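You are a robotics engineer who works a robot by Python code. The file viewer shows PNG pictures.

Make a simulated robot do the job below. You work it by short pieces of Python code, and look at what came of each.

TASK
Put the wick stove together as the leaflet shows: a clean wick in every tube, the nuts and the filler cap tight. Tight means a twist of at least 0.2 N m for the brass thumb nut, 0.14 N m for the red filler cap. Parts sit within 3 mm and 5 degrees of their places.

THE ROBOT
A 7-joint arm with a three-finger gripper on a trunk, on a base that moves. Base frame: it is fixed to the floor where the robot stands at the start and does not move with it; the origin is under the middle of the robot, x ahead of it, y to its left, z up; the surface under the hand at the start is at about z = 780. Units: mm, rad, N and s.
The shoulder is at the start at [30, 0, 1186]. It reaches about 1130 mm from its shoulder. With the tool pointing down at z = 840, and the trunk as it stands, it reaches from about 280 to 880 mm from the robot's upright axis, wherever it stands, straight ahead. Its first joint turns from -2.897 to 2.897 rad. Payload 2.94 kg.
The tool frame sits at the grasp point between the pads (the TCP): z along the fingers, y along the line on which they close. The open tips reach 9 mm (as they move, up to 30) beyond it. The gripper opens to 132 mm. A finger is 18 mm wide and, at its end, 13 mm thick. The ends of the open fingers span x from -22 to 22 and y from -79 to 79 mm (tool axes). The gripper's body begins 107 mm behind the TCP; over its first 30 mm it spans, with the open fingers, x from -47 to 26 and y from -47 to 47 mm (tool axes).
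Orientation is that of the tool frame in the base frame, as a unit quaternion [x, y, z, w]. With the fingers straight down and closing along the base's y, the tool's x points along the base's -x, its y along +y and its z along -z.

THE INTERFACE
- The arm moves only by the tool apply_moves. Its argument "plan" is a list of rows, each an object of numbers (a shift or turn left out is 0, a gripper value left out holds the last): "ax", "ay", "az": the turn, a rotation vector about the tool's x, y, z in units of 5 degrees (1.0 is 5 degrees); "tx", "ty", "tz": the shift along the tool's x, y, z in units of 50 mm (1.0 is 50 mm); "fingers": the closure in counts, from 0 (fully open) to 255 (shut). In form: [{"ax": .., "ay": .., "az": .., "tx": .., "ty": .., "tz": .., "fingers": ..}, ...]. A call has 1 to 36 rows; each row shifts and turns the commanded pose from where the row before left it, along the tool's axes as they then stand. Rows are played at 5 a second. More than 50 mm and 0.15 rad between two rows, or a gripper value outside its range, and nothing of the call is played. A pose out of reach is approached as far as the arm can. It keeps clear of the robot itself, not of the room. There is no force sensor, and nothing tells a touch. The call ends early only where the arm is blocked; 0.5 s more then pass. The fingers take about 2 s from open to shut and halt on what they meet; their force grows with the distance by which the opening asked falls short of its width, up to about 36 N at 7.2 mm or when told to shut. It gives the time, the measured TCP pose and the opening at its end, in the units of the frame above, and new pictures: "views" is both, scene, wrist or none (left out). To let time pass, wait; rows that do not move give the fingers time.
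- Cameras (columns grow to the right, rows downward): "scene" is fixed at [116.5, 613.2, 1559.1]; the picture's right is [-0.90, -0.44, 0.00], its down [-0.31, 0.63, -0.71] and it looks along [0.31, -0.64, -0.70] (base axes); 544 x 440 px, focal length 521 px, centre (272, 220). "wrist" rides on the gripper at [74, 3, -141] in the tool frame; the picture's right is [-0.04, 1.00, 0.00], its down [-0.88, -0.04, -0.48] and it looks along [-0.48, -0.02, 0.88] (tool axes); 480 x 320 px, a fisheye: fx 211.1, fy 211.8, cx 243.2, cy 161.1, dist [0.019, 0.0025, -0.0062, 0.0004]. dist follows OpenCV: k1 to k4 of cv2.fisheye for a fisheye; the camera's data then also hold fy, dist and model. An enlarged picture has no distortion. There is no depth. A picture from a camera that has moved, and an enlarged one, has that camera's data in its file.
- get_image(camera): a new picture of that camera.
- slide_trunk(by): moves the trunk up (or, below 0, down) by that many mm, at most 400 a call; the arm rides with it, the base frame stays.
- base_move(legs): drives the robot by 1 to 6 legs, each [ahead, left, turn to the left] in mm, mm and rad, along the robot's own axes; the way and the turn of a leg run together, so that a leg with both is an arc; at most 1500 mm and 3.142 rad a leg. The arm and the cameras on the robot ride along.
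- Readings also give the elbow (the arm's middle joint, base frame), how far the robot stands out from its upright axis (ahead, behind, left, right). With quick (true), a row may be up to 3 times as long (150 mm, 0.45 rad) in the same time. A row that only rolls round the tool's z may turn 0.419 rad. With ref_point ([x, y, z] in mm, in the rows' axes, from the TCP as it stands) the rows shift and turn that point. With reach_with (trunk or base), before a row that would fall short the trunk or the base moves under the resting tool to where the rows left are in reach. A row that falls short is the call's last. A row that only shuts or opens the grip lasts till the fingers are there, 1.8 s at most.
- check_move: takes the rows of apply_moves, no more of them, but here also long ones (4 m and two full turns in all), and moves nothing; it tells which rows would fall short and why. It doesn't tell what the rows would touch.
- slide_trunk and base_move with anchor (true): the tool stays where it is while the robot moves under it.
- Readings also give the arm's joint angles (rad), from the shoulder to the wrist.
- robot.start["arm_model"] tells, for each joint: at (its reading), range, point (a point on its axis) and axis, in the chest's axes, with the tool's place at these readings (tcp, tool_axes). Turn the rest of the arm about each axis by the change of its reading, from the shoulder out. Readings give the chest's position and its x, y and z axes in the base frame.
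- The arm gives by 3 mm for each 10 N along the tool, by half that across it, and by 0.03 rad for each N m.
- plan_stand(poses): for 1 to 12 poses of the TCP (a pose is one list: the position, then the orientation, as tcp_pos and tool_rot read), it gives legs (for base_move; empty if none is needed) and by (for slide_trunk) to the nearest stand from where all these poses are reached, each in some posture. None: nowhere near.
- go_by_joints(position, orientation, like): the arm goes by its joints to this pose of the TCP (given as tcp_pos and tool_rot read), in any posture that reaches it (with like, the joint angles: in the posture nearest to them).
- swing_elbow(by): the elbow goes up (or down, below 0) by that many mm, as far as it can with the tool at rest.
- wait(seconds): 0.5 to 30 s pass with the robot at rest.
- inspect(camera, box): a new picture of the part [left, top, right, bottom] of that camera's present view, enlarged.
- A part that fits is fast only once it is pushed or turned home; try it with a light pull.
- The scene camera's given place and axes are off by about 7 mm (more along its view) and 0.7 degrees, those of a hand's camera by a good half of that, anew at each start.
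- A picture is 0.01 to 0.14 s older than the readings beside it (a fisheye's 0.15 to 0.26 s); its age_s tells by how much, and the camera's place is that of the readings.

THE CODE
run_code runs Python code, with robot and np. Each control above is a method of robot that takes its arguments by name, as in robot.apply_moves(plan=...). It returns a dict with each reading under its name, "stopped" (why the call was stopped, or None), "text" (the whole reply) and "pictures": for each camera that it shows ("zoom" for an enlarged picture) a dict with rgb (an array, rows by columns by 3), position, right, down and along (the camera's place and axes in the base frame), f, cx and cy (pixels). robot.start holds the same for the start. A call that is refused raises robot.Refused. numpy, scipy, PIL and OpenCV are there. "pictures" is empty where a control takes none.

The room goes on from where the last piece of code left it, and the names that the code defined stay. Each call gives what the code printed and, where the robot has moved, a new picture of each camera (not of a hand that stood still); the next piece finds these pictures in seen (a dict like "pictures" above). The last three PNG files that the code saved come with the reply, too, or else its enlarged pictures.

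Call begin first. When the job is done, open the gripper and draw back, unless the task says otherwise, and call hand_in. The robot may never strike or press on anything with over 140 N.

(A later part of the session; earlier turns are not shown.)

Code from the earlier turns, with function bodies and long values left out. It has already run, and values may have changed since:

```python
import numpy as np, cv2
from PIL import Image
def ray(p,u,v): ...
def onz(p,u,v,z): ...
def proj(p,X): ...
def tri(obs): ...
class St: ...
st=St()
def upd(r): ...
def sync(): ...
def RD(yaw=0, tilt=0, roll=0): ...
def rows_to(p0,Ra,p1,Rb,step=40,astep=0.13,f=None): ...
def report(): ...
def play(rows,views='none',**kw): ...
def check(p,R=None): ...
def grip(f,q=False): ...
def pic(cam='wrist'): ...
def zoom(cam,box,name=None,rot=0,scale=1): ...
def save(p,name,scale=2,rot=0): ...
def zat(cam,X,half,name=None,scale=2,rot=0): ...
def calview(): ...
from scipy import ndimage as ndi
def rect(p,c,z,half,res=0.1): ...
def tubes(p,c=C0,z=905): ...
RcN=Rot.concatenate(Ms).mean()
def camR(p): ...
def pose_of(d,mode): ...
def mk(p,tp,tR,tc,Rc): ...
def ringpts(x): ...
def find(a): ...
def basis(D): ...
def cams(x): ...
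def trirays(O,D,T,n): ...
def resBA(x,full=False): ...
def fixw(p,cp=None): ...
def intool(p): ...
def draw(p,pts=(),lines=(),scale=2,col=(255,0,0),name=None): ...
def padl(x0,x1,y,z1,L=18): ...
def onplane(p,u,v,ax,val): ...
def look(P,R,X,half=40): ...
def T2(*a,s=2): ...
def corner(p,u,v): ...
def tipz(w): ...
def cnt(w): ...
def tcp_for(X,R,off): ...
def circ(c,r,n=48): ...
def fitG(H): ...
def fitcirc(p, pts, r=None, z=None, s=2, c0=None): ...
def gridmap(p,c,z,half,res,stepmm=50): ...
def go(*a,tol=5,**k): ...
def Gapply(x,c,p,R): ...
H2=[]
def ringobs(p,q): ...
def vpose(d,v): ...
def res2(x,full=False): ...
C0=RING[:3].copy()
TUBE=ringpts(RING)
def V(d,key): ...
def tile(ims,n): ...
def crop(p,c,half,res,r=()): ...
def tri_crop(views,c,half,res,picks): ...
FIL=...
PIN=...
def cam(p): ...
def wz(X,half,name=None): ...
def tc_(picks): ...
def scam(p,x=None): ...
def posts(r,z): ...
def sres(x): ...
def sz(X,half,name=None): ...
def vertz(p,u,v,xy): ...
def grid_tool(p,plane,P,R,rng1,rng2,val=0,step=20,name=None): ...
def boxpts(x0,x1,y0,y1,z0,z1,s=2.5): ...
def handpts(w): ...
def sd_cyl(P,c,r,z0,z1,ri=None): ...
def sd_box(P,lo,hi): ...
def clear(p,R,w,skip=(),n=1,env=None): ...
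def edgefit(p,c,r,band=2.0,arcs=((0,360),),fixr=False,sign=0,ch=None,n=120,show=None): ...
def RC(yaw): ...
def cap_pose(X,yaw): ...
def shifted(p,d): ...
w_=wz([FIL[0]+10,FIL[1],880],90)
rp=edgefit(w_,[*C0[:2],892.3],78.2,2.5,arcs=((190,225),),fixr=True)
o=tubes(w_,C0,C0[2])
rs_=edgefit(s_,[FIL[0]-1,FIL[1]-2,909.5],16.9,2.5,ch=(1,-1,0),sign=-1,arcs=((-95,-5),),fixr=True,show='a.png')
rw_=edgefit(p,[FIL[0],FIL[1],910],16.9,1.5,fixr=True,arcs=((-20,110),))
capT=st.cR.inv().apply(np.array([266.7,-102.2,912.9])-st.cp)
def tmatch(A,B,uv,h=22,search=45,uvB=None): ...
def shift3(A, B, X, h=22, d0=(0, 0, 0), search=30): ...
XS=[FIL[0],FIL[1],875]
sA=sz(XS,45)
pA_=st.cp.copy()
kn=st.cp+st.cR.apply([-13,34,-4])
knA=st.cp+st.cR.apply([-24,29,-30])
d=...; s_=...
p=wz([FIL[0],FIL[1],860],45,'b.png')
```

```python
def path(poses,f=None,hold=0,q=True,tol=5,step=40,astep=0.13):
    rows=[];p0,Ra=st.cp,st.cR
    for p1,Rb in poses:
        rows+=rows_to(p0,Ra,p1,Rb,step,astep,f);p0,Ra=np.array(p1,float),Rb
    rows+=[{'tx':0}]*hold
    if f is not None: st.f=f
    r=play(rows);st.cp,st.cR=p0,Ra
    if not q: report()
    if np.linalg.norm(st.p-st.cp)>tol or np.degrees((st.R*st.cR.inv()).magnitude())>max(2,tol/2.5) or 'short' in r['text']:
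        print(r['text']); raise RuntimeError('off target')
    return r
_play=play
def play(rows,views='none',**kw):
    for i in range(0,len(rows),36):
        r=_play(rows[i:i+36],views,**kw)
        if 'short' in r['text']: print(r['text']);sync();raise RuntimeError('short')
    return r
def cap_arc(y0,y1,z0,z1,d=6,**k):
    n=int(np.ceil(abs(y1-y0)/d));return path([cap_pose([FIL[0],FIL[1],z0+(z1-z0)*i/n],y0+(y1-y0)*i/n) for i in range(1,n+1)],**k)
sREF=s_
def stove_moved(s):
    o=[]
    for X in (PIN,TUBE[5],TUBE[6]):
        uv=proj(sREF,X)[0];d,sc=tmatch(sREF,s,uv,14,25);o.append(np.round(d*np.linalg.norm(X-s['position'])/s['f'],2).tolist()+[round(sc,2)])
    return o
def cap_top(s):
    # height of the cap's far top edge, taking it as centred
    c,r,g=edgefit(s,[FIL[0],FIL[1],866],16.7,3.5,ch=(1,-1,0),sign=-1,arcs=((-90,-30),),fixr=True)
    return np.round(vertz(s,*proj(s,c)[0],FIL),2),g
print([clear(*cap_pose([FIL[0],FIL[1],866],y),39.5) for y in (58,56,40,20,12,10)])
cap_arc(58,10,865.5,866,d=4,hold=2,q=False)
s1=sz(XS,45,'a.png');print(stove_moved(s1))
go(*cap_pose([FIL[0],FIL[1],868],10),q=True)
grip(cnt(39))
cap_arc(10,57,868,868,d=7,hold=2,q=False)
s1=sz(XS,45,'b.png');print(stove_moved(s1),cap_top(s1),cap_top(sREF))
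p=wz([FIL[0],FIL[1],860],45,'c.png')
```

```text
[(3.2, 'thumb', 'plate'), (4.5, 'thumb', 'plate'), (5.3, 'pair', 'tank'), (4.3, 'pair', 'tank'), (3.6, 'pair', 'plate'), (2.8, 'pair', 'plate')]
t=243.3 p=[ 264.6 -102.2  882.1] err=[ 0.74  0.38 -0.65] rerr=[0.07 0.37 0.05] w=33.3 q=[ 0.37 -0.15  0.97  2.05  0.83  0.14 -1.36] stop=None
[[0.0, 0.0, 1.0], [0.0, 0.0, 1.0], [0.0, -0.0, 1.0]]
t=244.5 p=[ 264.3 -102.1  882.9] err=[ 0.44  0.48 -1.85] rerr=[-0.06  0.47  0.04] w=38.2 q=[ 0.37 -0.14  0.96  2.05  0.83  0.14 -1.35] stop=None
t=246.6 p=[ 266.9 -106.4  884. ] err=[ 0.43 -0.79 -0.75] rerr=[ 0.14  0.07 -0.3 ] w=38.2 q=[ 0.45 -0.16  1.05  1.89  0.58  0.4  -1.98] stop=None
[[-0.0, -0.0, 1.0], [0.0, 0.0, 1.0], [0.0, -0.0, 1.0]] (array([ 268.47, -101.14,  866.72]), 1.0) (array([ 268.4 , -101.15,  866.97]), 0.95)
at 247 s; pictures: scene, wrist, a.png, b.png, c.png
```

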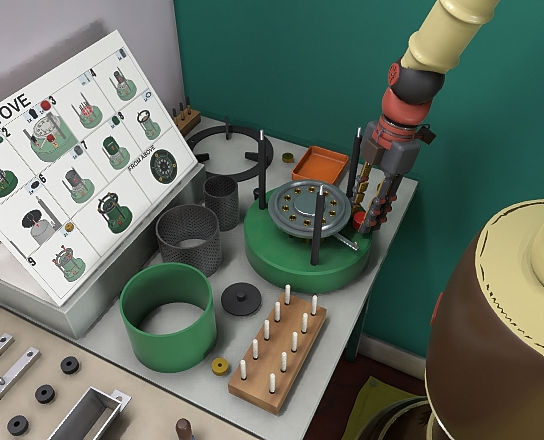

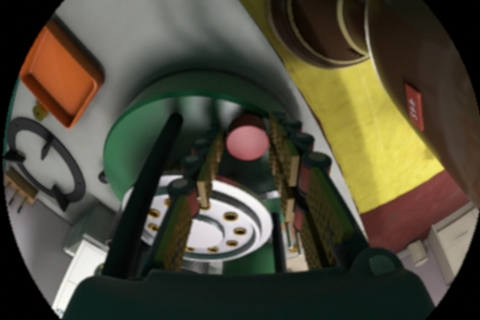

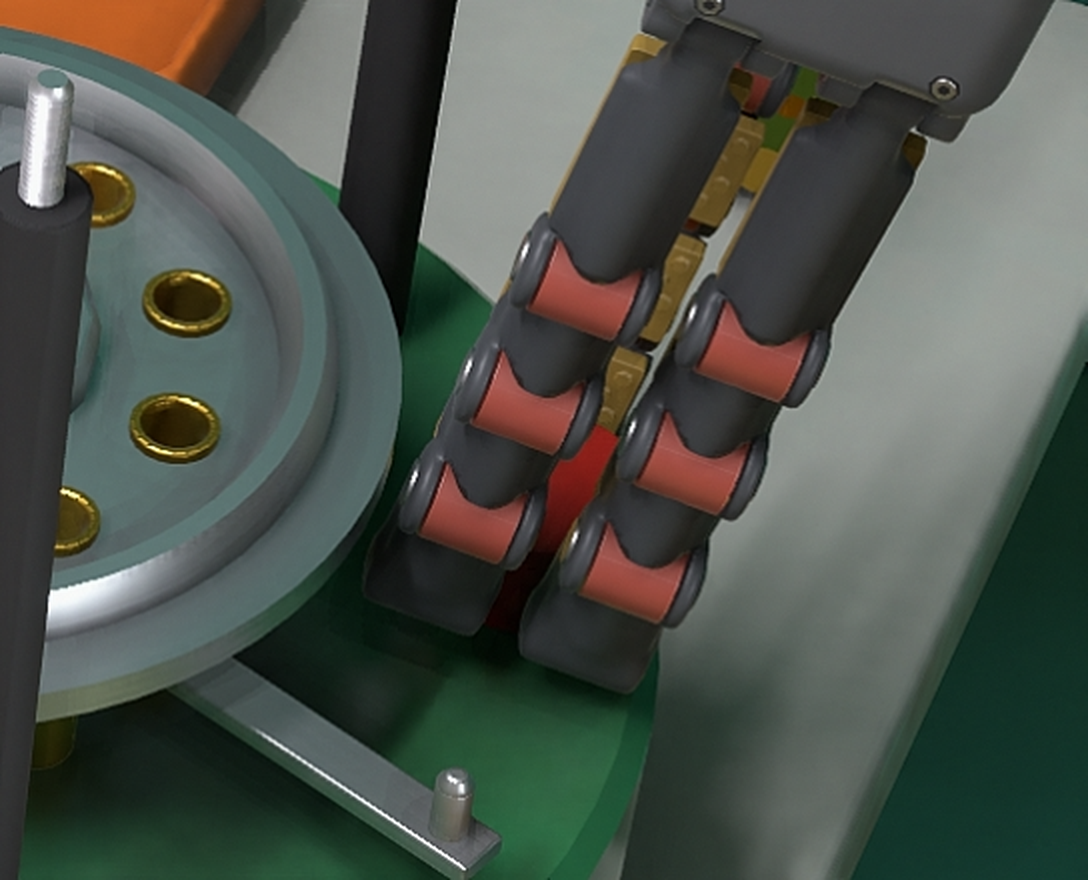

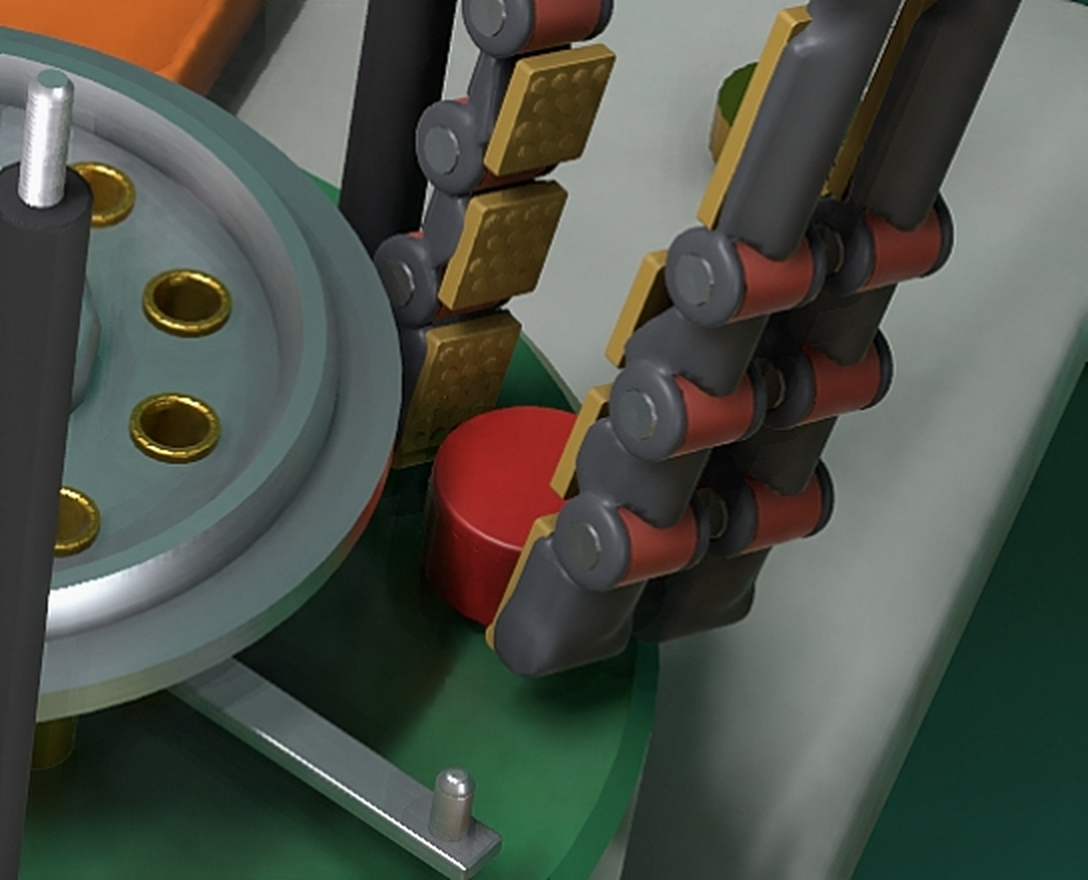

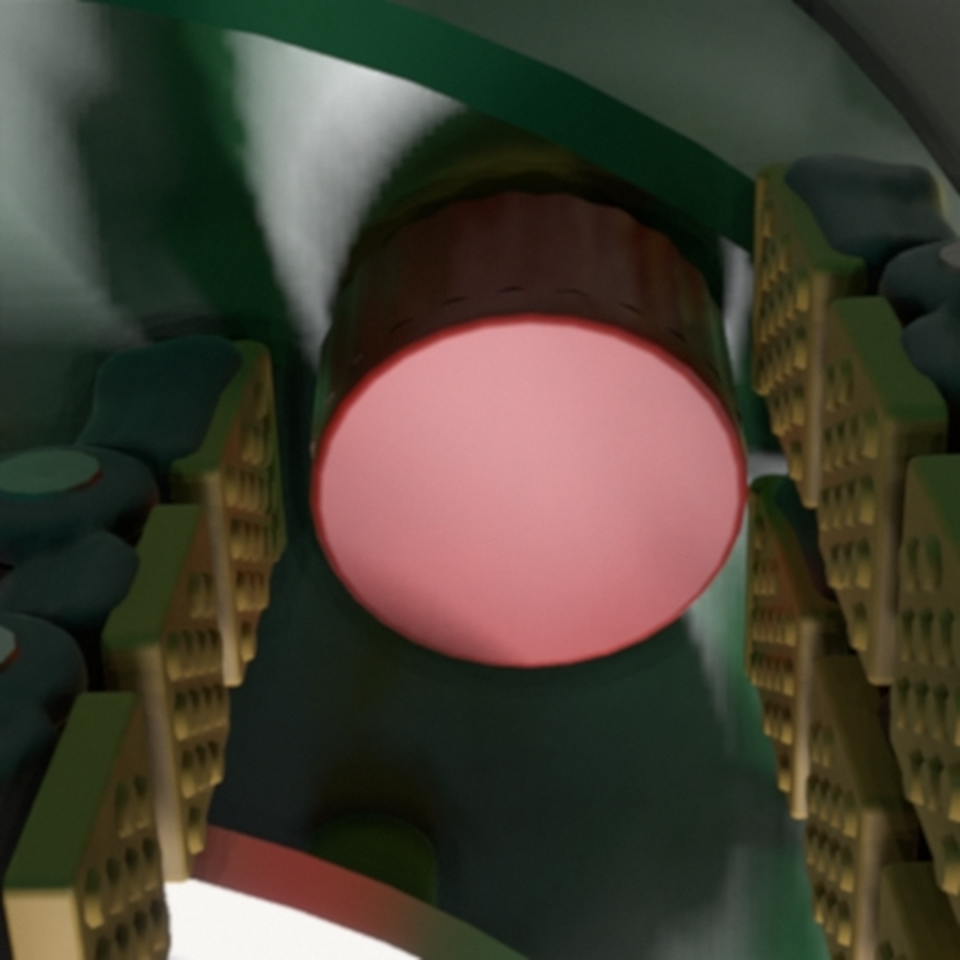

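```python
def toolzoom(box): 
    p=zoom('wrist',box);p['cp']=st.cp.copy();return p
CB=[215,100,275,160]
def notch_sig(p):
    q=intool(p);Rt=RC(0).inv()
    a=np.radians(np.arange(140,220,0.25));hs=np.arange(-7,0,0.2)
    X=np.stack([16.8*np.cos(a)[None]+0*hs[:,None],16.8*np.sin(a)[None]+0*hs[:,None],hs[:,None]+0*a[None]],-1).reshape(-1,3)
    uv=proj(q,Rt.apply(X)+capT).reshape(len(hs),len(a),2).astype(np.float32)
    im=cv2.remap(p['rgb'],uv[...,0]-.5,uv[...,1]-.5,cv2.INTER_CUBIC)
    g=im[...,0].astype(float);g=g-ndi.median_filter(g,size=(13,1));s=-g.min(0);s=s-s.mean()
    c=(s*np.exp(1j*24*a)).sum();return np.degrees(np.angle(c))/24,abs(c)/len(s),im
def cap_stroke(zc,w=29,y0=57,y1=12,d=5,dz=-1):
    grip(cnt(w),q=True);play([{'tx':0}]*2);ph0,_,im0=notch_sig(toolzoom(CB));log=[];slip=0;prev=ph0
    n=int(round((y0-y1)/d));stop=False
    for i in range(1,n+1):
        go(*cap_pose([FIL[0],FIL[1],zc+dz*min(1,i/2)],y0-d*i),hold=2,q=True,tol=8)
        pz=toolzoom(CB);ph,m,im=notch_sig(pz);slip+=(ph-prev+7.5)%15-7.5;prev=ph
        s=sz(XS,45);mv=max(np.hypot(*o[:2]) for o in stove_moved(s)[:2])
        lag=np.degrees((camR(pz)*RcN.inv()*st.cR.inv()).as_rotvec())[2]
        log.append((y0-d*i,round(slip,1),round(mv,2),round(lag,2)))
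        if mv>0.4 or abs(slip)>12: stop=True;break
    y=y0-d*i
    go(*cap_pose([FIL[0],FIL[1],zc],y),q=True,tol=8);grip(cnt(39),q=True)
    if y<y0: cap_arc(y,y0,zc,zc,d=7,hold=2)
    s=sz(XS,45);print([tuple(map(float,l)) for l in log]);print('   top',cap_top(s),'stove',stove_moved(s),'w',st.w)
    return stop,im0,im
for k in range(3):
    stop,i0,i1=cap_stroke(868-0.2*k)
    if stop:break
Image.fromarray(np.vstack([i0,i1])).resize((1280,280)).save('a.png')
```

```text
[(52.0, -0.2, 0.01, 0.16), (47.0, -0.3, 0.0, 0.2), (42.0, -0.4, 0.0, 0.01), (37.0, -0.4, 0.0, 0.01), (32.0, -0.4, 0.0, -0.07), (27.0, -0.5, 0.0, -0.21), (22.0, -0.7, 0.02, -0.12), (17.0, -0.8, 0.02, -0.23), (12.0, -0.8, 0.02, 0.01)]
   top (array([ 268.38, -101.16,  866.52]), 0.95) stove [[-0.0, -0.0, 1.0], [0.02, -0.01, 0.99], [0.01, -0.0, 1.0]] w 38.6
[(52.0, -0.0, 0.02, 0.18), (47.0, -0.3, 0.02, -0.0), (42.0, -0.3, 0.02, -0.02), (37.0, -0.4, 0.02, 0.15), (32.0, -0.6, 0.02, -0.02), (27.0, -0.7, 0.02, -0.14), (22.0, -0.5, 0.03, 0.3), (17.0, -0.5, 0.03, 0.07), (12.0, -0.5, 0.04, 0.01)]
   top (array([ 268.42, -101.15,  866.23]), 0.9) stove [[-0.0, -0.01, 1.0], [0.03, -0.01, 0.99], [0.01, -0.01, 1.0]] w 39.2
[(52.0, 0.1, 0.03, 0.23), (47.0, 0.8, 0.03, 0.01), (42.0, 1.1, 0.03, 0.14), (37.0, 1.5, 0.03, 0.23), (32.0, 1.7, 0.04, 0.08), (27.0, 2.0, 0.04, 0.12), (22.0, 2.2, 0.04, 0.18), (17.0, 2.3, 0.05, 0.2), (12.0, 2.6, 0.05, 0.17)]
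   top (array([ 268.5 , -101.13,  866.02]), 0.95) stove [[0.0, -0.01, 1.0], [0.05, -0.02, 0.98], [0.03, -0.02, 0.99]] w 39.3
at 280 s; pictures: scene, wrist, a.png
```

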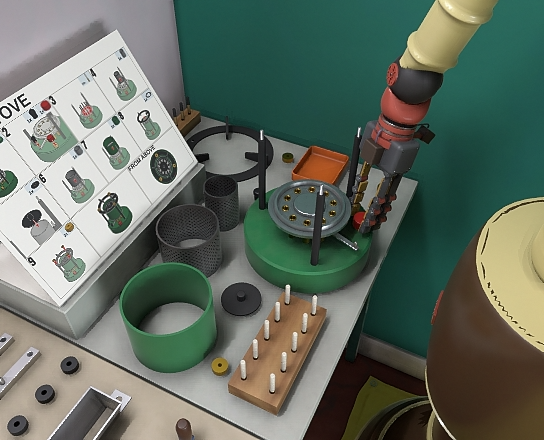

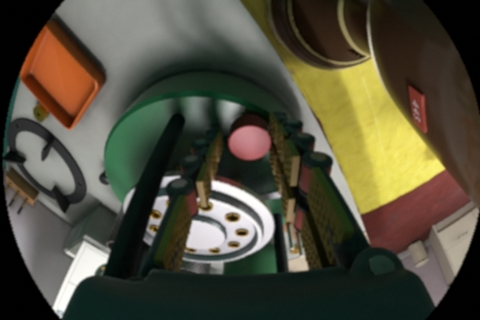

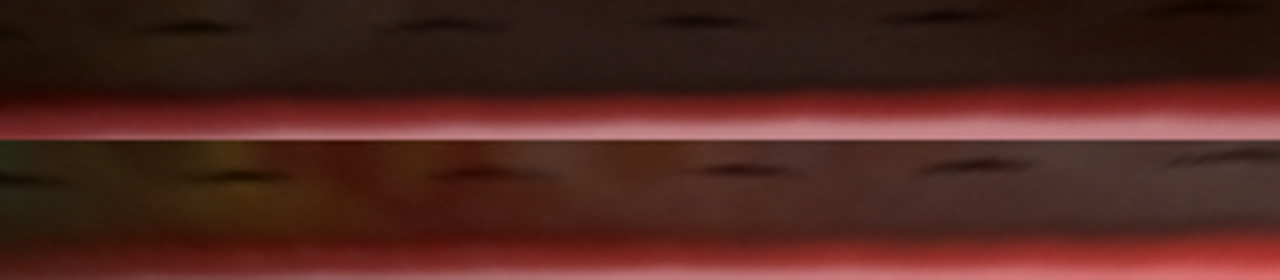

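```python
report()
def cap_off(ztop,show=None):
    p=wz([FIL[0],FIL[1],862],45)
    c,r,g=edgefit(p,[FIL[0],FIL[1],ztop],16.5,4,ch=(1,0,0),sign=-1,show=show)
    return c-[FIL[0],FIL[1],ztop],r,g
print(cap_off(866,'a.png'))
print(np.array([h[2]-h[0] for h in H2[-45:]]).T.round(1))
```

```text
t=280.4 p=[ 269.  -106.6  883.4] err=[ 2.53 -0.99 -0.95] rerr=[-0.04  0.36 -0.08] w=39.3 q=[ 0.45 -0.17  1.08  1.85  0.56  0.4  -1.96] stop=None
(array([-1.71,  1.68,  0.  ]), 16.91, 0.73)
[[-0.4 -0.3  0.4  0.   0.8 -0.5  0.   0.5  1.5 -0.4  0.2 -0.9 -0.9 -0.9  0.8  0.6  0.8  1.1  1.1  1.2  0.1  0.1 -0.2 -0.1 -0.1 -0.6 -0.6 -0.5 -0.1  0.   0.2
   0.3  0.   0.1  0.1  0.3  0.6  0.6  0.7  0.1  0.3  0.9  1.   0.3  0.3]
 [-0.  -0.7  1.2  0.1 -0.1  1.   2.3  1.2  1.5  1.2  1.1  0.5  0.5  0.4  0.4  1.4  1.4  1.2  1.2  1.1  1.4  1.3  0.7  0.5  0.5  1.4 -0.2 -0.2  0.3  0.4  0.6
   0.5 -0.5 -0.5 -0.5  1.5  0.7  0.7  0.6  0.9  0.9  0.5  0.4 -0.1 -0.1]
 [-0.4  0.8 -0.7 -0.2  0.  -0.6 -0.5 -0.7 -1.7 -1.7 -1.1 -2.1 -0.6  0.9 -2.7 -1.6 -1.1 -1.3 -1.3 -1.3  0.   0.  -1.2 -1.2 -2.3 -2.3 -0.8 -0.8 -0.8 -0.8 -1.4
  -1.4 -0.8 -0.8 -1.8 -1.3 -0.6 -0.6 -0.7 -0.7 -0.7 -0.1 -0.1 -0.5 -1.4]]
at 280 s; pictures: a.png
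```

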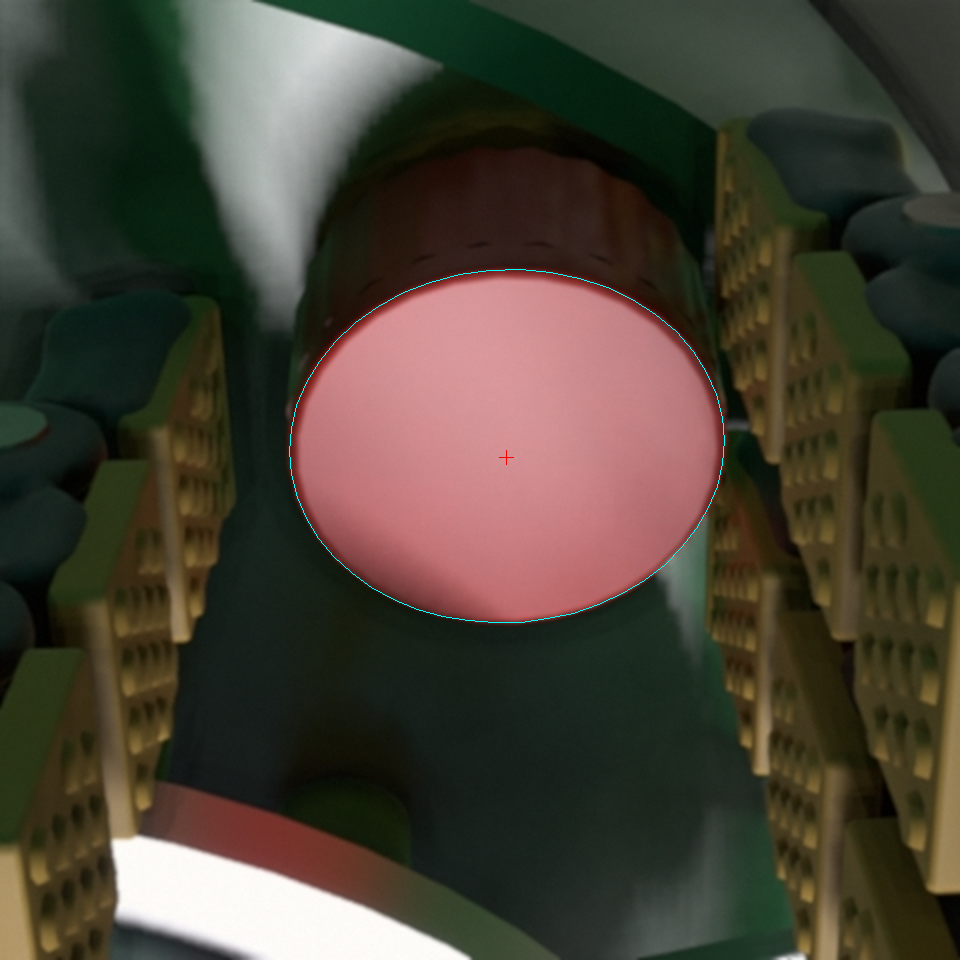

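```python
upd(robot.wait(seconds=1));print(cap_off(866))
p0=st.cp.copy()
go(p0+[-1,1,3],q=True);go(p0,hold=2);print(cap_off(866))
go(p0+[0,0,3],q=True);go(p0,hold=2);print(cap_off(866))
go(*cap_pose([FIL[0],FIL[1],867.6],50),hold=2);print(cap_off(866))
go(*cap_pose([FIL[0],FIL[1],867.6],56),astep=0.03,hold=2);print(cap_off(866))
```

```text
(array([-1.59,  1.87,  0.  ]), 16.97, 0.73)
t=282.6 p=[ 270.1 -105.8  883.6] err=[ 3.63 -0.19 -0.75] rerr=[ 0.02  0.27 -0.19] w=39.3 q=[ 0.45 -0.17  1.08  1.86  0.56  0.4  -1.95] stop=None
(array([-2.06,  1.13,  0.  ]), 16.91, 0.71)
t=283.8 p=[ 269.3 -106.5  884.1] err=[ 2.83 -0.89 -0.25] rerr=[ 0.07  0.42 -0.17] w=39.6 q=[ 0.45 -0.16  1.08  1.85  0.55  0.4  -1.95] stop=None
(array([-2.43,  1.01,  0.  ]), 16.85, 0.76)
t=284.6 p=[ 266.9 -106.7  883.3] err=[ 0.96 -1.39 -1.05] rerr=[0.04 0.11 0.1 ] w=39.1 q=[ 0.45 -0.18  1.08  1.88  0.6   0.37 -1.88] stop=None
(array([-2.59,  0.64,  0.  ]), 16.79, 0.75)
t=285.9 p=[ 267.  -106.3  883.3] err=[ 0.61 -0.73 -1.05] rerr=[ 0.09  0.35 -0.21] w=39.1 q=[ 0.45 -0.17  1.08  1.86  0.56  0.4  -1.94] stop=None
(array([-1.67,  1.3 ,  0.  ]), 16.91, 0.75)
at 286 s; pictures: scene, wrist, 636_zoom.png, 639_zoom.png, 642_zoom.png
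```

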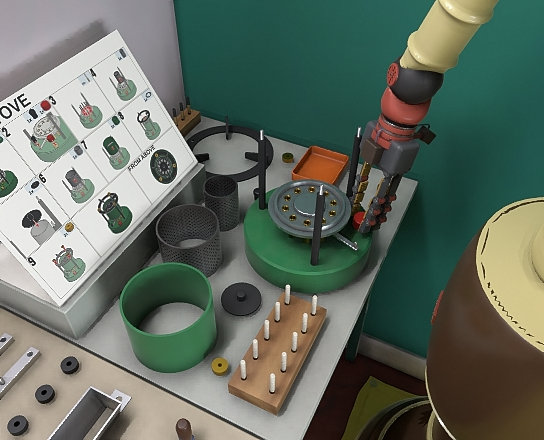

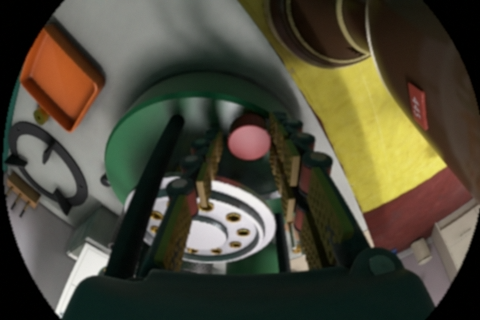

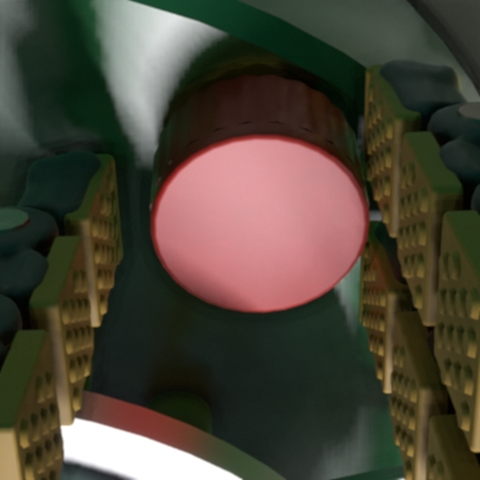

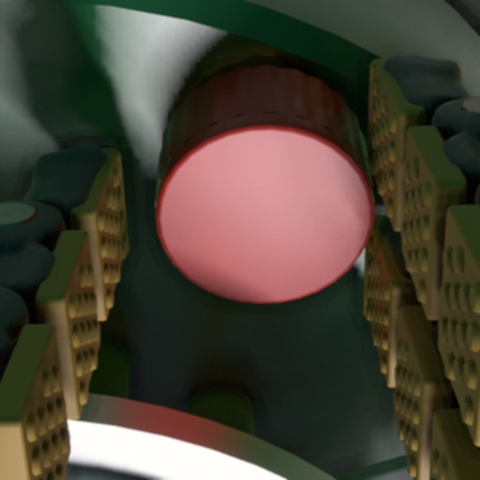

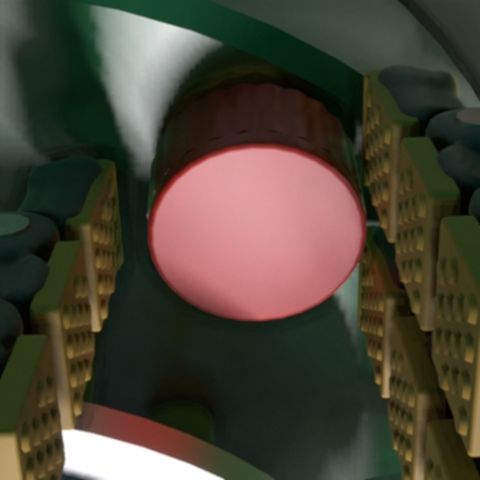

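```python
def recentre(ztop,gain=1.0):
    o,r,g=cap_off(ztop)
    if g>0.5 and np.hypot(*o[:2])>0.6:
        tgt=st.cp.copy();st.cp=st.cp-gain*np.r_[o[:2],0];go(tgt,hold=2,q=True)
    return o[:2],r,g
for i in range(3): print(recentre(866.0));report()
go(*cap_pose([FIL[0],FIL[1],867.6],57),q=True)
for k in range(3):
    stop,i0,i1=cap_stroke(867.6-0.2*k)
    zt=cap_top(sz(XS,45))[0][2];print(recentre(zt));report()
    if stop:break
Image.fromarray(np.vstack([i0,i1])).resize((1280,280)).save('a.png')
```

```text
(array([-1.67,  1.3 ]), 16.91, 0.76)
t=286.7 p=[ 266.9 -104.8  882.4] err=[ 0.51  0.77 -1.95] rerr=[ 0.09  0.35 -0.21] w=39.1 q=[ 0.45 -0.17  1.08  1.86  0.56  0.4  -1.94] stop=None
(array([-0.79, -0.56]), 16.83, 0.71)
t=287.3 p=[ 265.9 -104.7  884.4] err=[-0.49  0.87  0.05] rerr=[ 0.09  0.35 -0.21] w=39.1 q=[ 0.45 -0.17  1.08  1.86  0.56  0.4  -1.94] stop=None
(array([1.11, 0.23]), 16.92, 0.75)
t=288.0 p=[ 266.5 -105.6  882.7] err=[ 0.11 -0.03 -1.65] rerr=[ 0.09  0.35 -0.21] w=39.1 q=[ 0.45 -0.17  1.08  1.86  0.56  0.4  -1.94] stop=None
[(52.0, -0.0, 0.05, 0.14), (47.0, -0.0, 0.05, 0.11), (42.0, -0.0, 0.04, -0.05), (37.0, -0.1, 0.04, 0.07), (32.0, 0.0, 0.04, -0.08), (27.0, -0.1, 0.04, 0.13), (22.0, 0.0, 0.04, -0.12), (17.0, -0.1, 0.05, 0.17), (12.0, -0.1, 0.05, -0.08)]
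   top (array([ 268.46, -101.14,  865.75]), 1.0) stove [[0.01, -0.01, 0.99], [0.05, -0.02, 0.98], [0.04, -0.03, 0.99]] w 38.4
(array([-1.12,  0.18]), 16.83, 0.7)
t=300.2 p=[ 267.4 -105.   882.8] err=[ 0.93  0.61 -1.55] rerr=[ 0.02  0.25 -0.03] w=38.4 q=[ 0.45 -0.18  1.1   1.85  0.56  0.4  -1.96] stop=None
[(52.0, 0.1, 0.06, 0.12), (47.0, 0.2, 0.06, 0.12), (42.0, 0.0, 0.06, 0.18), (37.0, -0.1, 0.06, 0.23), (32.0, -0.2, 0.06, 0.18), (27.0, -0.2, 0.06, 0.27), (22.0, -0.1, 0.07, 0.21), (17.0, -0.1, 0.07, 0.16), (12.0, -0.2, 0.07, 0.09)]
   top (array([ 268.52, -101.13,  865.52]), 1.0) stove [[0.0, -0.02, 0.99], [0.06, -0.03, 0.98], [0.05, -0.03, 0.99]] w 38.3
(array([-1.09,  0.07]), 16.79, 0.71)
t=312.3 p=[ 265.9 -105.7  883.3] err=[-0.57 -0.09 -0.85] rerr=[ 0.13  0.07 -0.2 ] w=38.3 q=[ 0.46 -0.2   1.13  1.84  0.55  0.41 -1.96] stop=None
[(52.0, 0.0, 0.07, 0.32), (47.0, 0.0, 0.07, 0.27), (42.0, 0.1, 0.07, 0.12), (37.0, 0.2, 0.07, -0.02), (32.0, 0.2, 0.07, 0.01), (27.0, 0.1, 0.07, 0.08), (22.0, 0.2, 0.07, 0.06), (17.0, 0.1, 0.08, -0.12), (12.0, 0.0, 0.08, 0.07)]
   top (array([ 268.45, -101.14,  865.28]), 1.0) stove [[0.0, -0.02, 0.99], [0.06, -0.03, 0.98], [0.06, -0.04, 0.99]] w 38.4
(array([-0.43,  1.66]), 16.91, 0.7)
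t=324.2 p=[ 265.8 -104.4  883.5] err=[-0.67  1.21 -0.45] rerr=[ 0.03  0.27 -0.29] w=38.4 q=[ 0.45 -0.19  1.11  1.85  0.55  0.4  -1.95] stop=None
at 324 s; pictures: scene, wrist, a.png
```

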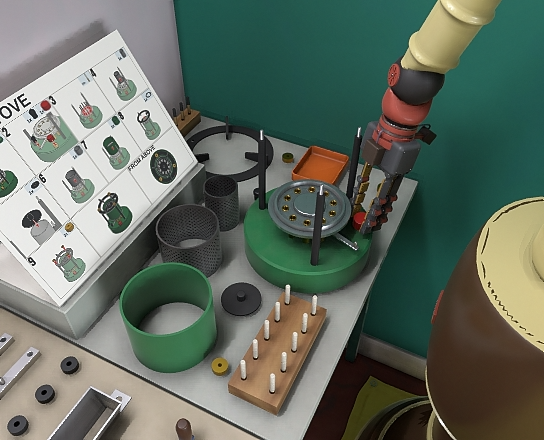

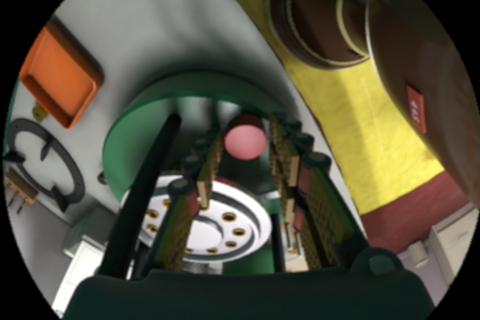

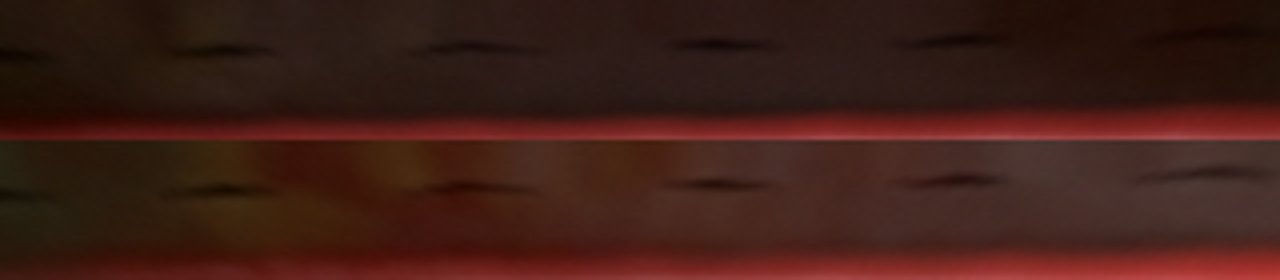

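```python
for k in range(4):
    stop,i0,i1=cap_stroke(867.2)
    zt=cap_top(sz(XS,45))[0][2];print(recentre(zt,0.6));report()
    if stop:break
s_=sz(XS,45,'a.png')
```

```text
[(52.0, 0.0, 0.07, -0.06), (47.0, 0.4, 0.07, 0.27), (42.0, 0.3, 0.07, 0.01), (37.0, 0.1, 0.07, -0.11), (32.0, 0.6, 0.07, 0.32), (27.0, 0.7, 0.07, 0.0), (22.0, 1.3, 0.07, 0.02), (17.0, 1.0, 0.08, -0.08), (12.0, 1.0, 0.08, -0.01)]
   top (array([ 268.49, -101.13,  865.02]), 1.0) stove [[0.0, -0.02, 0.99], [0.06, -0.03, 0.98], [0.06, -0.04, 0.99]] w 39.3
(array([-0.49, -0.44]), 16.88, 0.72)
t=336.1 p=[ 267.  -103.9  884.1] err=[0.53 1.71 0.15] rerr=[0.37 0.05 0.07] w=39.3 q=[ 0.45 -0.21  1.15  1.82  0.55  0.41 -1.96] stop=None
[(52.0, 0.0, 0.07, 0.24), (47.0, 0.1, 0.07, -0.05), (42.0, 0.2, 0.07, 0.05), (37.0, 0.2, 0.07, 0.1), (32.0, 0.1, 0.07, 0.1), (27.0, 0.2, 0.07, -0.21), (22.0, 0.2, 0.07, 0.12), (17.0, 0.1, 0.08, -0.06), (12.0, -0.3, 0.08, 0.17)]
   top (array([ 268.48, -101.14,  864.78]), 0.95) stove [[0.0, -0.02, 0.99], [0.07, -0.03, 0.98], [0.06, -0.04, 0.99]] w 38.5
(array([-1.52,  0.18]), 16.81, 0.7)
t=348.0 p=[ 267.  -105.5  882.6] err=[ 0.53  0.11 -1.35] rerr=[0.32 0.15 0.08] w=38.5 q=[ 0.45 -0.21  1.16  1.81  0.55  0.41 -1.95] stop=None
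[(52.0, -0.1, 0.07, -0.02), (47.0, 0.1, 0.07, 0.3), (42.0, -0.0, 0.07, -0.01), (37.0, -0.1, 0.07, 0.08), (32.0, 0.1, 0.07, 0.18), (27.0, -0.0, 0.07, -0.02), (22.0, 0.1, 0.07, 0.21), (17.0, -0.2, 0.08, -0.1), (12.0, -0.1, 0.08, 0.42)]
   top (array([ 268.44, -101.14,  864.5 ]), 1.0) stove [[0.0, -0.03, 0.99], [0.07, -0.03, 0.98], [0.07, -0.04, 0.99]] w 38.4
(array([-0.68,  0.61]), 16.79, 0.68)
t=359.6 p=[ 266.6 -104.9  883. ] err=[ 0.13  0.71 -0.95] rerr=[ 0.33  0.16 -0.02] w=38.4 q=[ 0.45 -0.23  1.18  1.8   0.54  0.42 -1.95] stop=None
[(52.0, -0.1, 0.08, 0.05), (47.0, -0.1, 0.08, 0.1), (42.0, -0.1, 0.08, 0.16), (37.0, -0.0, 0.08, -0.02), (32.0, -0.0, 0.08, 0.1), (27.0, 0.0, 0.08, 0.35), (22.0, 0.1, 0.08, 0.26), (17.0, -0.1, 0.09, -0.01), (12.0, -0.2, 0.09, 0.17)]
   top (array([ 268.5 , -101.13,  864.27]), 1.0) stove [[0.0, -0.03, 0.99], [0.08, -0.04, 0.97], [0.08, -0.04, 0.99]] w 39.3
(array([-0.71,  0.3 ]), 16.82, 0.72)
t=371.3 p=[ 266.8 -105.6  883.5] err=[ 0.33  0.01 -0.45] rerr=[ 0.12  0.31 -0.02] w=39.3 q=[ 0.45 -0.21  1.18  1.79  0.54  0.41 -1.94] stop=None
at 371 s; pictures: scene, wrist, a.png
```

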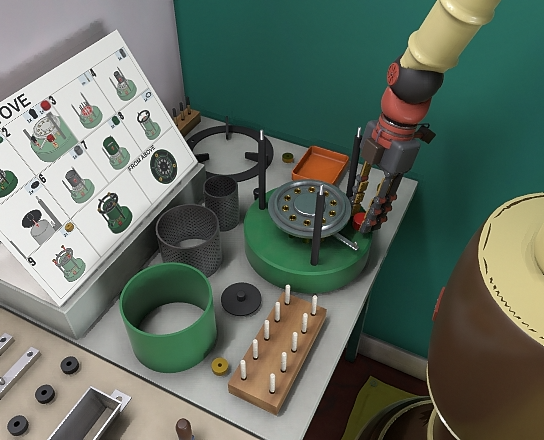

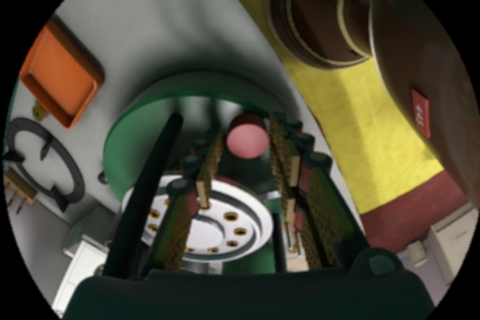

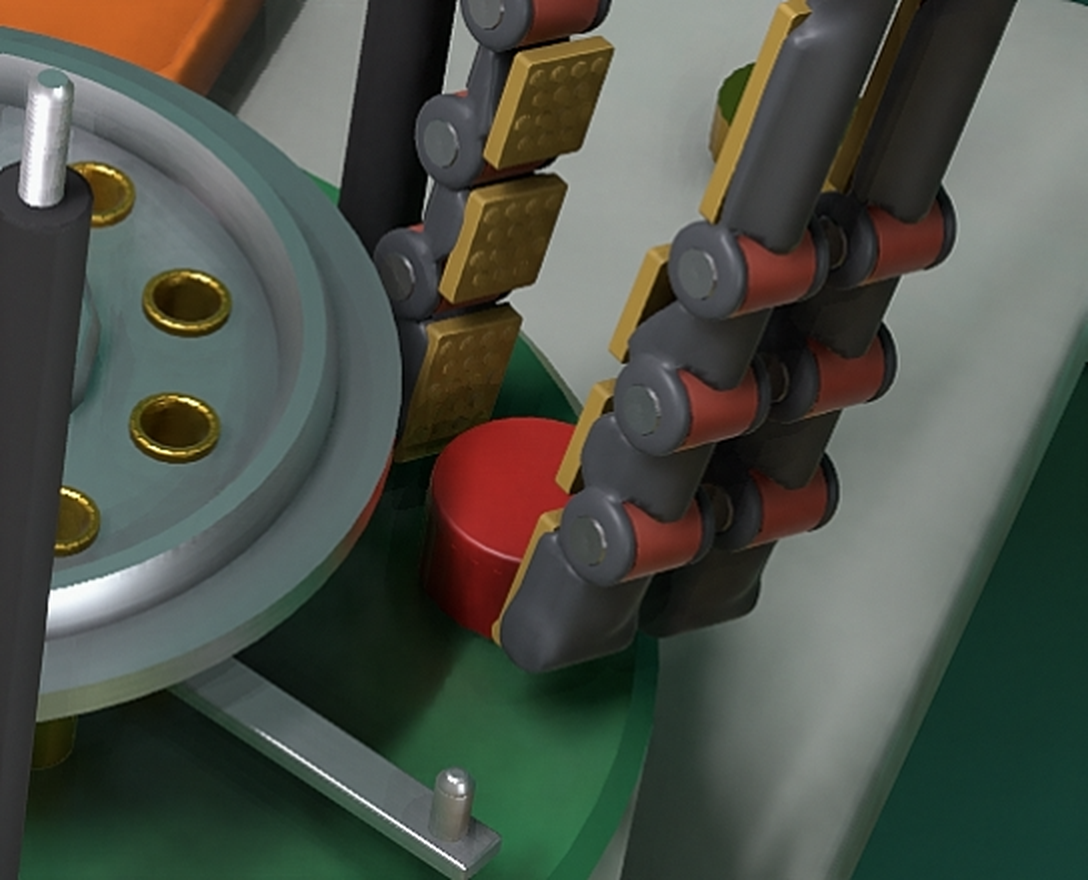

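```python
for k in range(2):
    stop,i0,i1=cap_stroke(866.8,d=3,dz=-0.5)
    zt=cap_top(sz(XS,45))[0][2];print(recentre(zt,0.6));report()
    if stop:break
s_=sz(XS,45,'a.png')
```

```text
[(54.0, 1.6, 0.09, 0.58), (51.0, 4.6, 0.09, 0.28), (48.0, 11.0, 0.09, 0.22), (45.0, 4.8, 0.09, 0.35), (42.0, 10.3, 0.09, 0.35), (39.0, 8.0, 0.09, 0.43), (36.0, 3.3, 0.09, 0.33), (33.0, -0.1, 0.09, 0.27), (30.0, -0.7, 0.09, 0.41), (27.0, -1.3, 0.1, 0.55), (24.0, -0.9, 0.1, 0.53), (21.0, 0.4, 0.1, 0.45), (18.0, -0.2, 0.1, 0.36), (15.0, -1.4, 0.1, 0.43), (12.0, -3.1, 0.1, 0.23)]
   top (array([ 268.5 , -101.13,  864.01]), 1.0) stove [[0.01, -0.03, 0.99], [0.09, -0.04, 0.97], [0.08, -0.05, 0.98]] w 39.3
(array([-0.16, -0.13]), 16.71, 0.72)
t=386.7 p=[ 265.9 -106.3  883.8] err=[-0.57 -0.69  0.25] rerr=[0.37 0.3  0.15] w=39.3 q=[ 0.46 -0.24  1.21  1.77  0.53  0.43 -1.94] stop=None
[(54.0, -1.2, 0.1, 0.33), (51.0, 0.9, 0.1, 0.39), (48.0, -2.3, 0.1, 0.34), (45.0, -3.2, 0.1, 0.38), (42.0, -3.0, 0.1, 0.33), (39.0, -8.3, 0.1, 0.49), (36.0, -15.2, 0.1, 0.38)]
   top (array([ 268.4 , -101.15,  863.93]), 1.0) stove [[0.0, -0.03, 0.98], [0.1, -0.04, 0.97], [0.09, -0.05, 0.98]] w 38.4
(array([-0.07, -0.93]), 16.75, 0.72)
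t=396.6 p=[ 267.5 -105.5  883.3] err=[ 1.03  0.11 -0.25] rerr=[-0.02  0.48  0.34] w=38.4 q=[ 0.45 -0.23  1.2   1.78  0.52  0.42 -1.93] stop=None
at 397 s; pictures: scene, wrist, a.png
```

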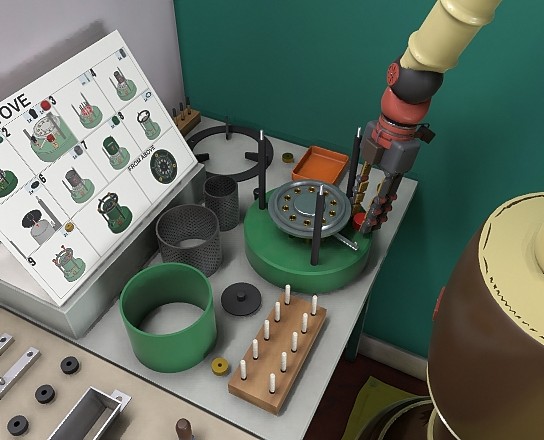

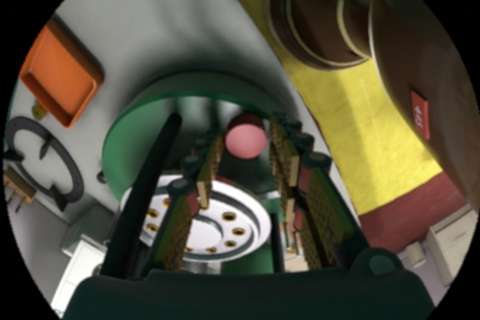

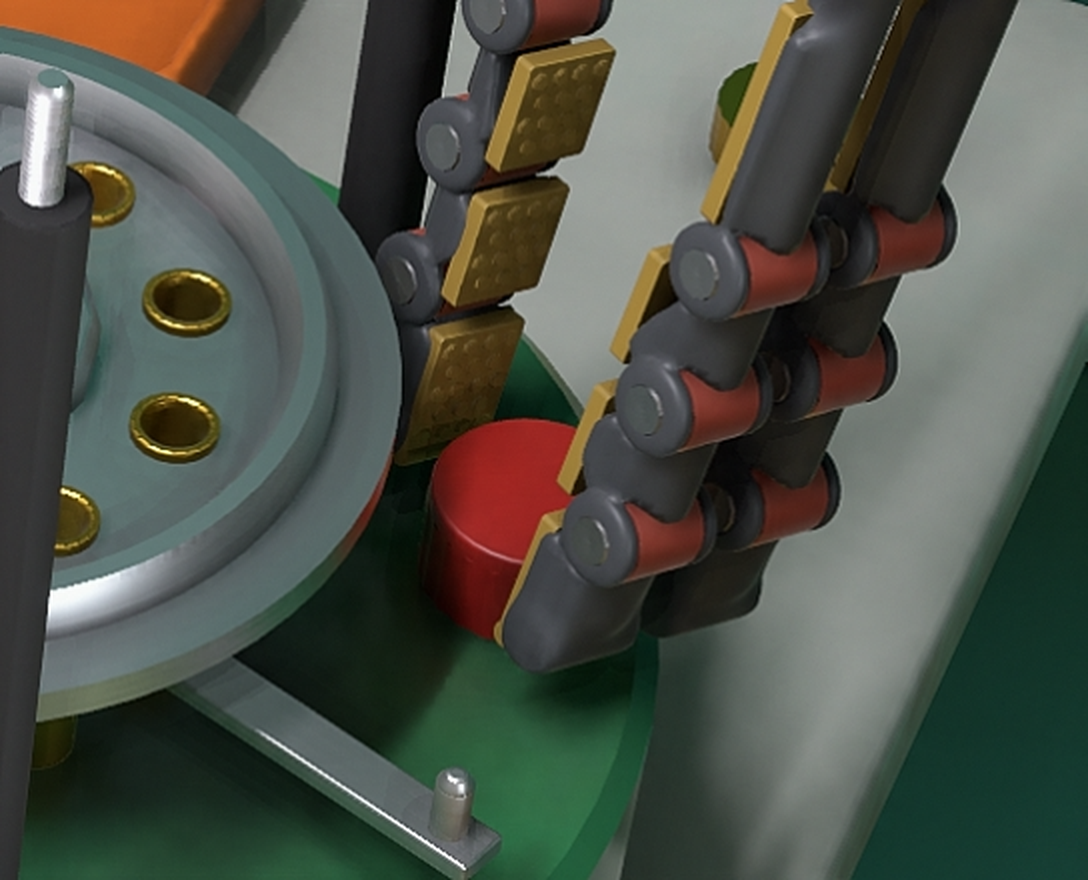

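```python
def notch_sig(p,ztop=863.9):
    q=intool(p);Rt=RC(0).inv()
    w=cam(p);c,r,g=edgefit(w,[FIL[0],FIL[1],ztop],16.7,3,ch=(1,0,0),sign=-1)
    cT=(camR(p)*RcN.inv()).inv().apply(c-p['cp'])
    a=np.radians(np.arange(142.5,217.5,0.25));hs=np.arange(-6,-1.2,0.2)
    X=np.stack([16.8*np.cos(a)[None]+0*hs[:,None],16.8*np.sin(a)[None]+0*hs[:,None],hs[:,None]+0*a[None]],-1).reshape(-1,3)
    uv=proj(q,Rt.apply(X)+cT).reshape(len(hs),len(a),2).astype(np.float32)
    im=cv2.remap(p['rgb'],uv[...,0]-.5,uv[...,1]-.5,cv2.INTER_CUBIC)
    g=im[...,0].astype(float);g=g-ndi.median_filter(g,size=(13,1));s=-g.min(0);s=s-s.mean()
    c=(s*np.exp(1j*24*a)).sum();STRIPS.append(im);return np.degrees(np.angle(c))/24,abs(c)/len(s),im
STRIPS=[]
stop,i0,i1=cap_stroke(866.5,d=3,dz=-0.5)
zt=cap_top(sz(XS,45))[0][2];print(recentre(zt,0.6));report()
im=np.vstack(STRIPS);Image.fromarray(np.clip(im*2.0,0,255).astype(np.uint8)).resize((900,im.shape[0]*2)).save('a.png')
```

```text
[(54.0, 0.2, 0.11, 0.59), (51.0, -0.0, 0.11, 0.48), (48.0, 0.1, 0.11, 0.54), (45.0, 0.1, 0.11, 0.56), (42.0, 0.2, 0.11, 0.7), (39.0, 0.1, 0.11, 0.37), (36.0, 0.1, 0.11, 0.53), (33.0, 0.1, 0.11, 0.43), (30.0, -0.2, 0.11, 0.43), (27.0, -0.1, 0.11, 0.54), (24.0, -0.0, 0.11, 0.46), (21.0, -0.3, 0.11, 0.35), (18.0, -0.0, 0.11, 0.4), (15.0, -0.0, 0.11, 0.48), (12.0, -0.2, 0.11, 0.46)]
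   top (array([ 268.45, -101.14,  863.65]), 1.0) stove [[0.01, -0.03, 0.98], [0.1, -0.04, 0.97], [0.09, -0.05, 0.98]] w 38.3
(array([-0.45, -0.17]), 16.72, 0.7)
t=411.6 p=[ 265.8 -105.6  884.1] err=[-0.67  0.01  0.85] rerr=[0.35 0.28 0.4 ] w=38.3 q=[ 0.45 -0.24  1.22  1.77  0.53  0.43 -1.94] stop=None
at 412 s; pictures: scene, wrist, a.png
```

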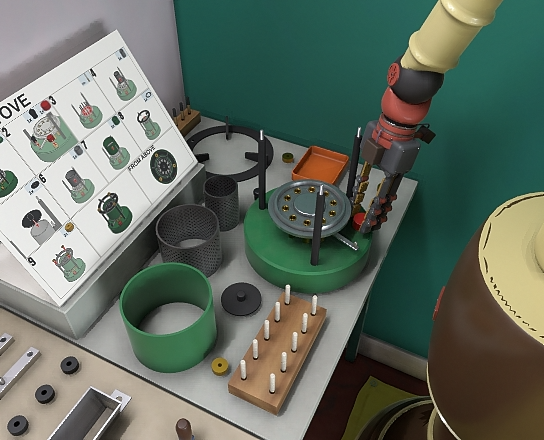

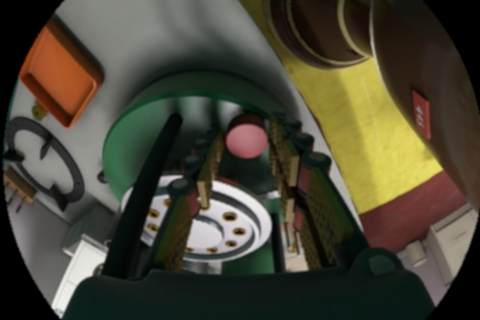

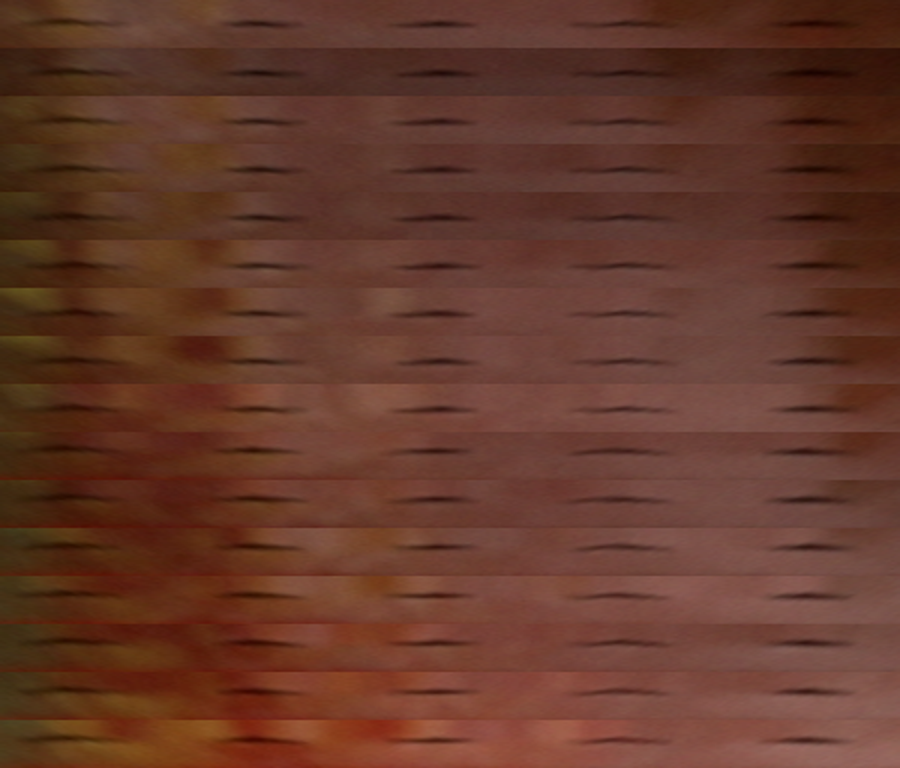

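```python
for k in range(2):
    STRIPS=[]
    stop,i0,i1=cap_stroke(866.5,d=3,dz=-0.5)
    zt=cap_top(sz(XS,45))[0][2];print(recentre(zt,0.6));report()
    if stop:break
im=np.vstack(STRIPS);Image.fromarray(np.clip(im*2.0,0,255).astype(np.uint8)).resize((900,im.shape[0]*2)).save('a.png')
```

```text
[(54.0, 0.1, 0.1, 0.45), (51.0, 0.1, 0.1, 0.55), (48.0, 0.5, 0.1, 0.56), (45.0, 0.6, 0.11, 0.54), (42.0, 0.7, 0.11, 0.71), (39.0, 0.6, 0.11, 0.66), (36.0, 0.8, 0.11, 0.57), (33.0, 0.6, 0.11, 0.59), (30.0, 0.7, 0.11, 0.5), (27.0, 0.7, 0.11, 0.53), (24.0, 0.8, 0.11, 0.39), (21.0, 0.9, 0.11, 0.49), (18.0, 0.9, 0.11, 0.51), (15.0, 1.0, 0.11, 0.62), (12.0, 1.2, 0.11, 0.55)]
   top (array([ 268.39, -101.16,  863.45]), 1.0) stove [[0.01, -0.03, 0.98], [0.1, -0.04, 0.97], [0.09, -0.05, 0.98]] w 38.4
(array([-1.13, -0.92]), 16.68, 0.71)
t=427.6 p=[ 266.7 -106.8  884.2] err=[ 0.23 -1.19  0.95] rerr=[0.4  0.45 0.26] w=38.4 q=[ 0.46 -0.24  1.23  1.76  0.52  0.43 -1.93] stop=None
[(54.0, 0.2, 0.11, 0.42), (51.0, 0.0, 0.1, 0.45), (48.0, -0.0, 0.1, 0.39), (45.0, 0.2, 0.1, 0.47), (42.0, 0.2, 0.1, 0.47), (39.0, 0.3, 0.1, 0.42), (36.0, 0.1, 0.1, 0.7), (33.0, 0.1, 0.1, 0.54), (30.0, 0.1, 0.1, 0.58), (27.0, 0.3, 0.1, 0.59), (24.0, 0.2, 0.1, 0.53), (21.0, 0.4, 0.1, 0.54), (18.0, 0.3, 0.1, 0.61), (15.0, 0.6, 0.1, 0.54), (12.0, 0.5, 0.1, 0.59)]
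   top (array([ 268.47, -101.14,  863.14]), 1.0) stove [[0.01, -0.03, 0.99], [0.09, -0.04, 0.97], [0.08, -0.04, 0.98]] w 38.4
(array([ 0.16, -0.38]), 16.72, 0.69)
t=443.3 p=[ 266.1 -105.1  884.1] err=[-0.37  0.51  0.85] rerr=[0.42 0.29 0.92] w=38.4 q=[ 0.46 -0.25  1.25  1.75  0.52  0.43 -1.94] stop=None
at 443 s; pictures: scene, wrist, a.png
```

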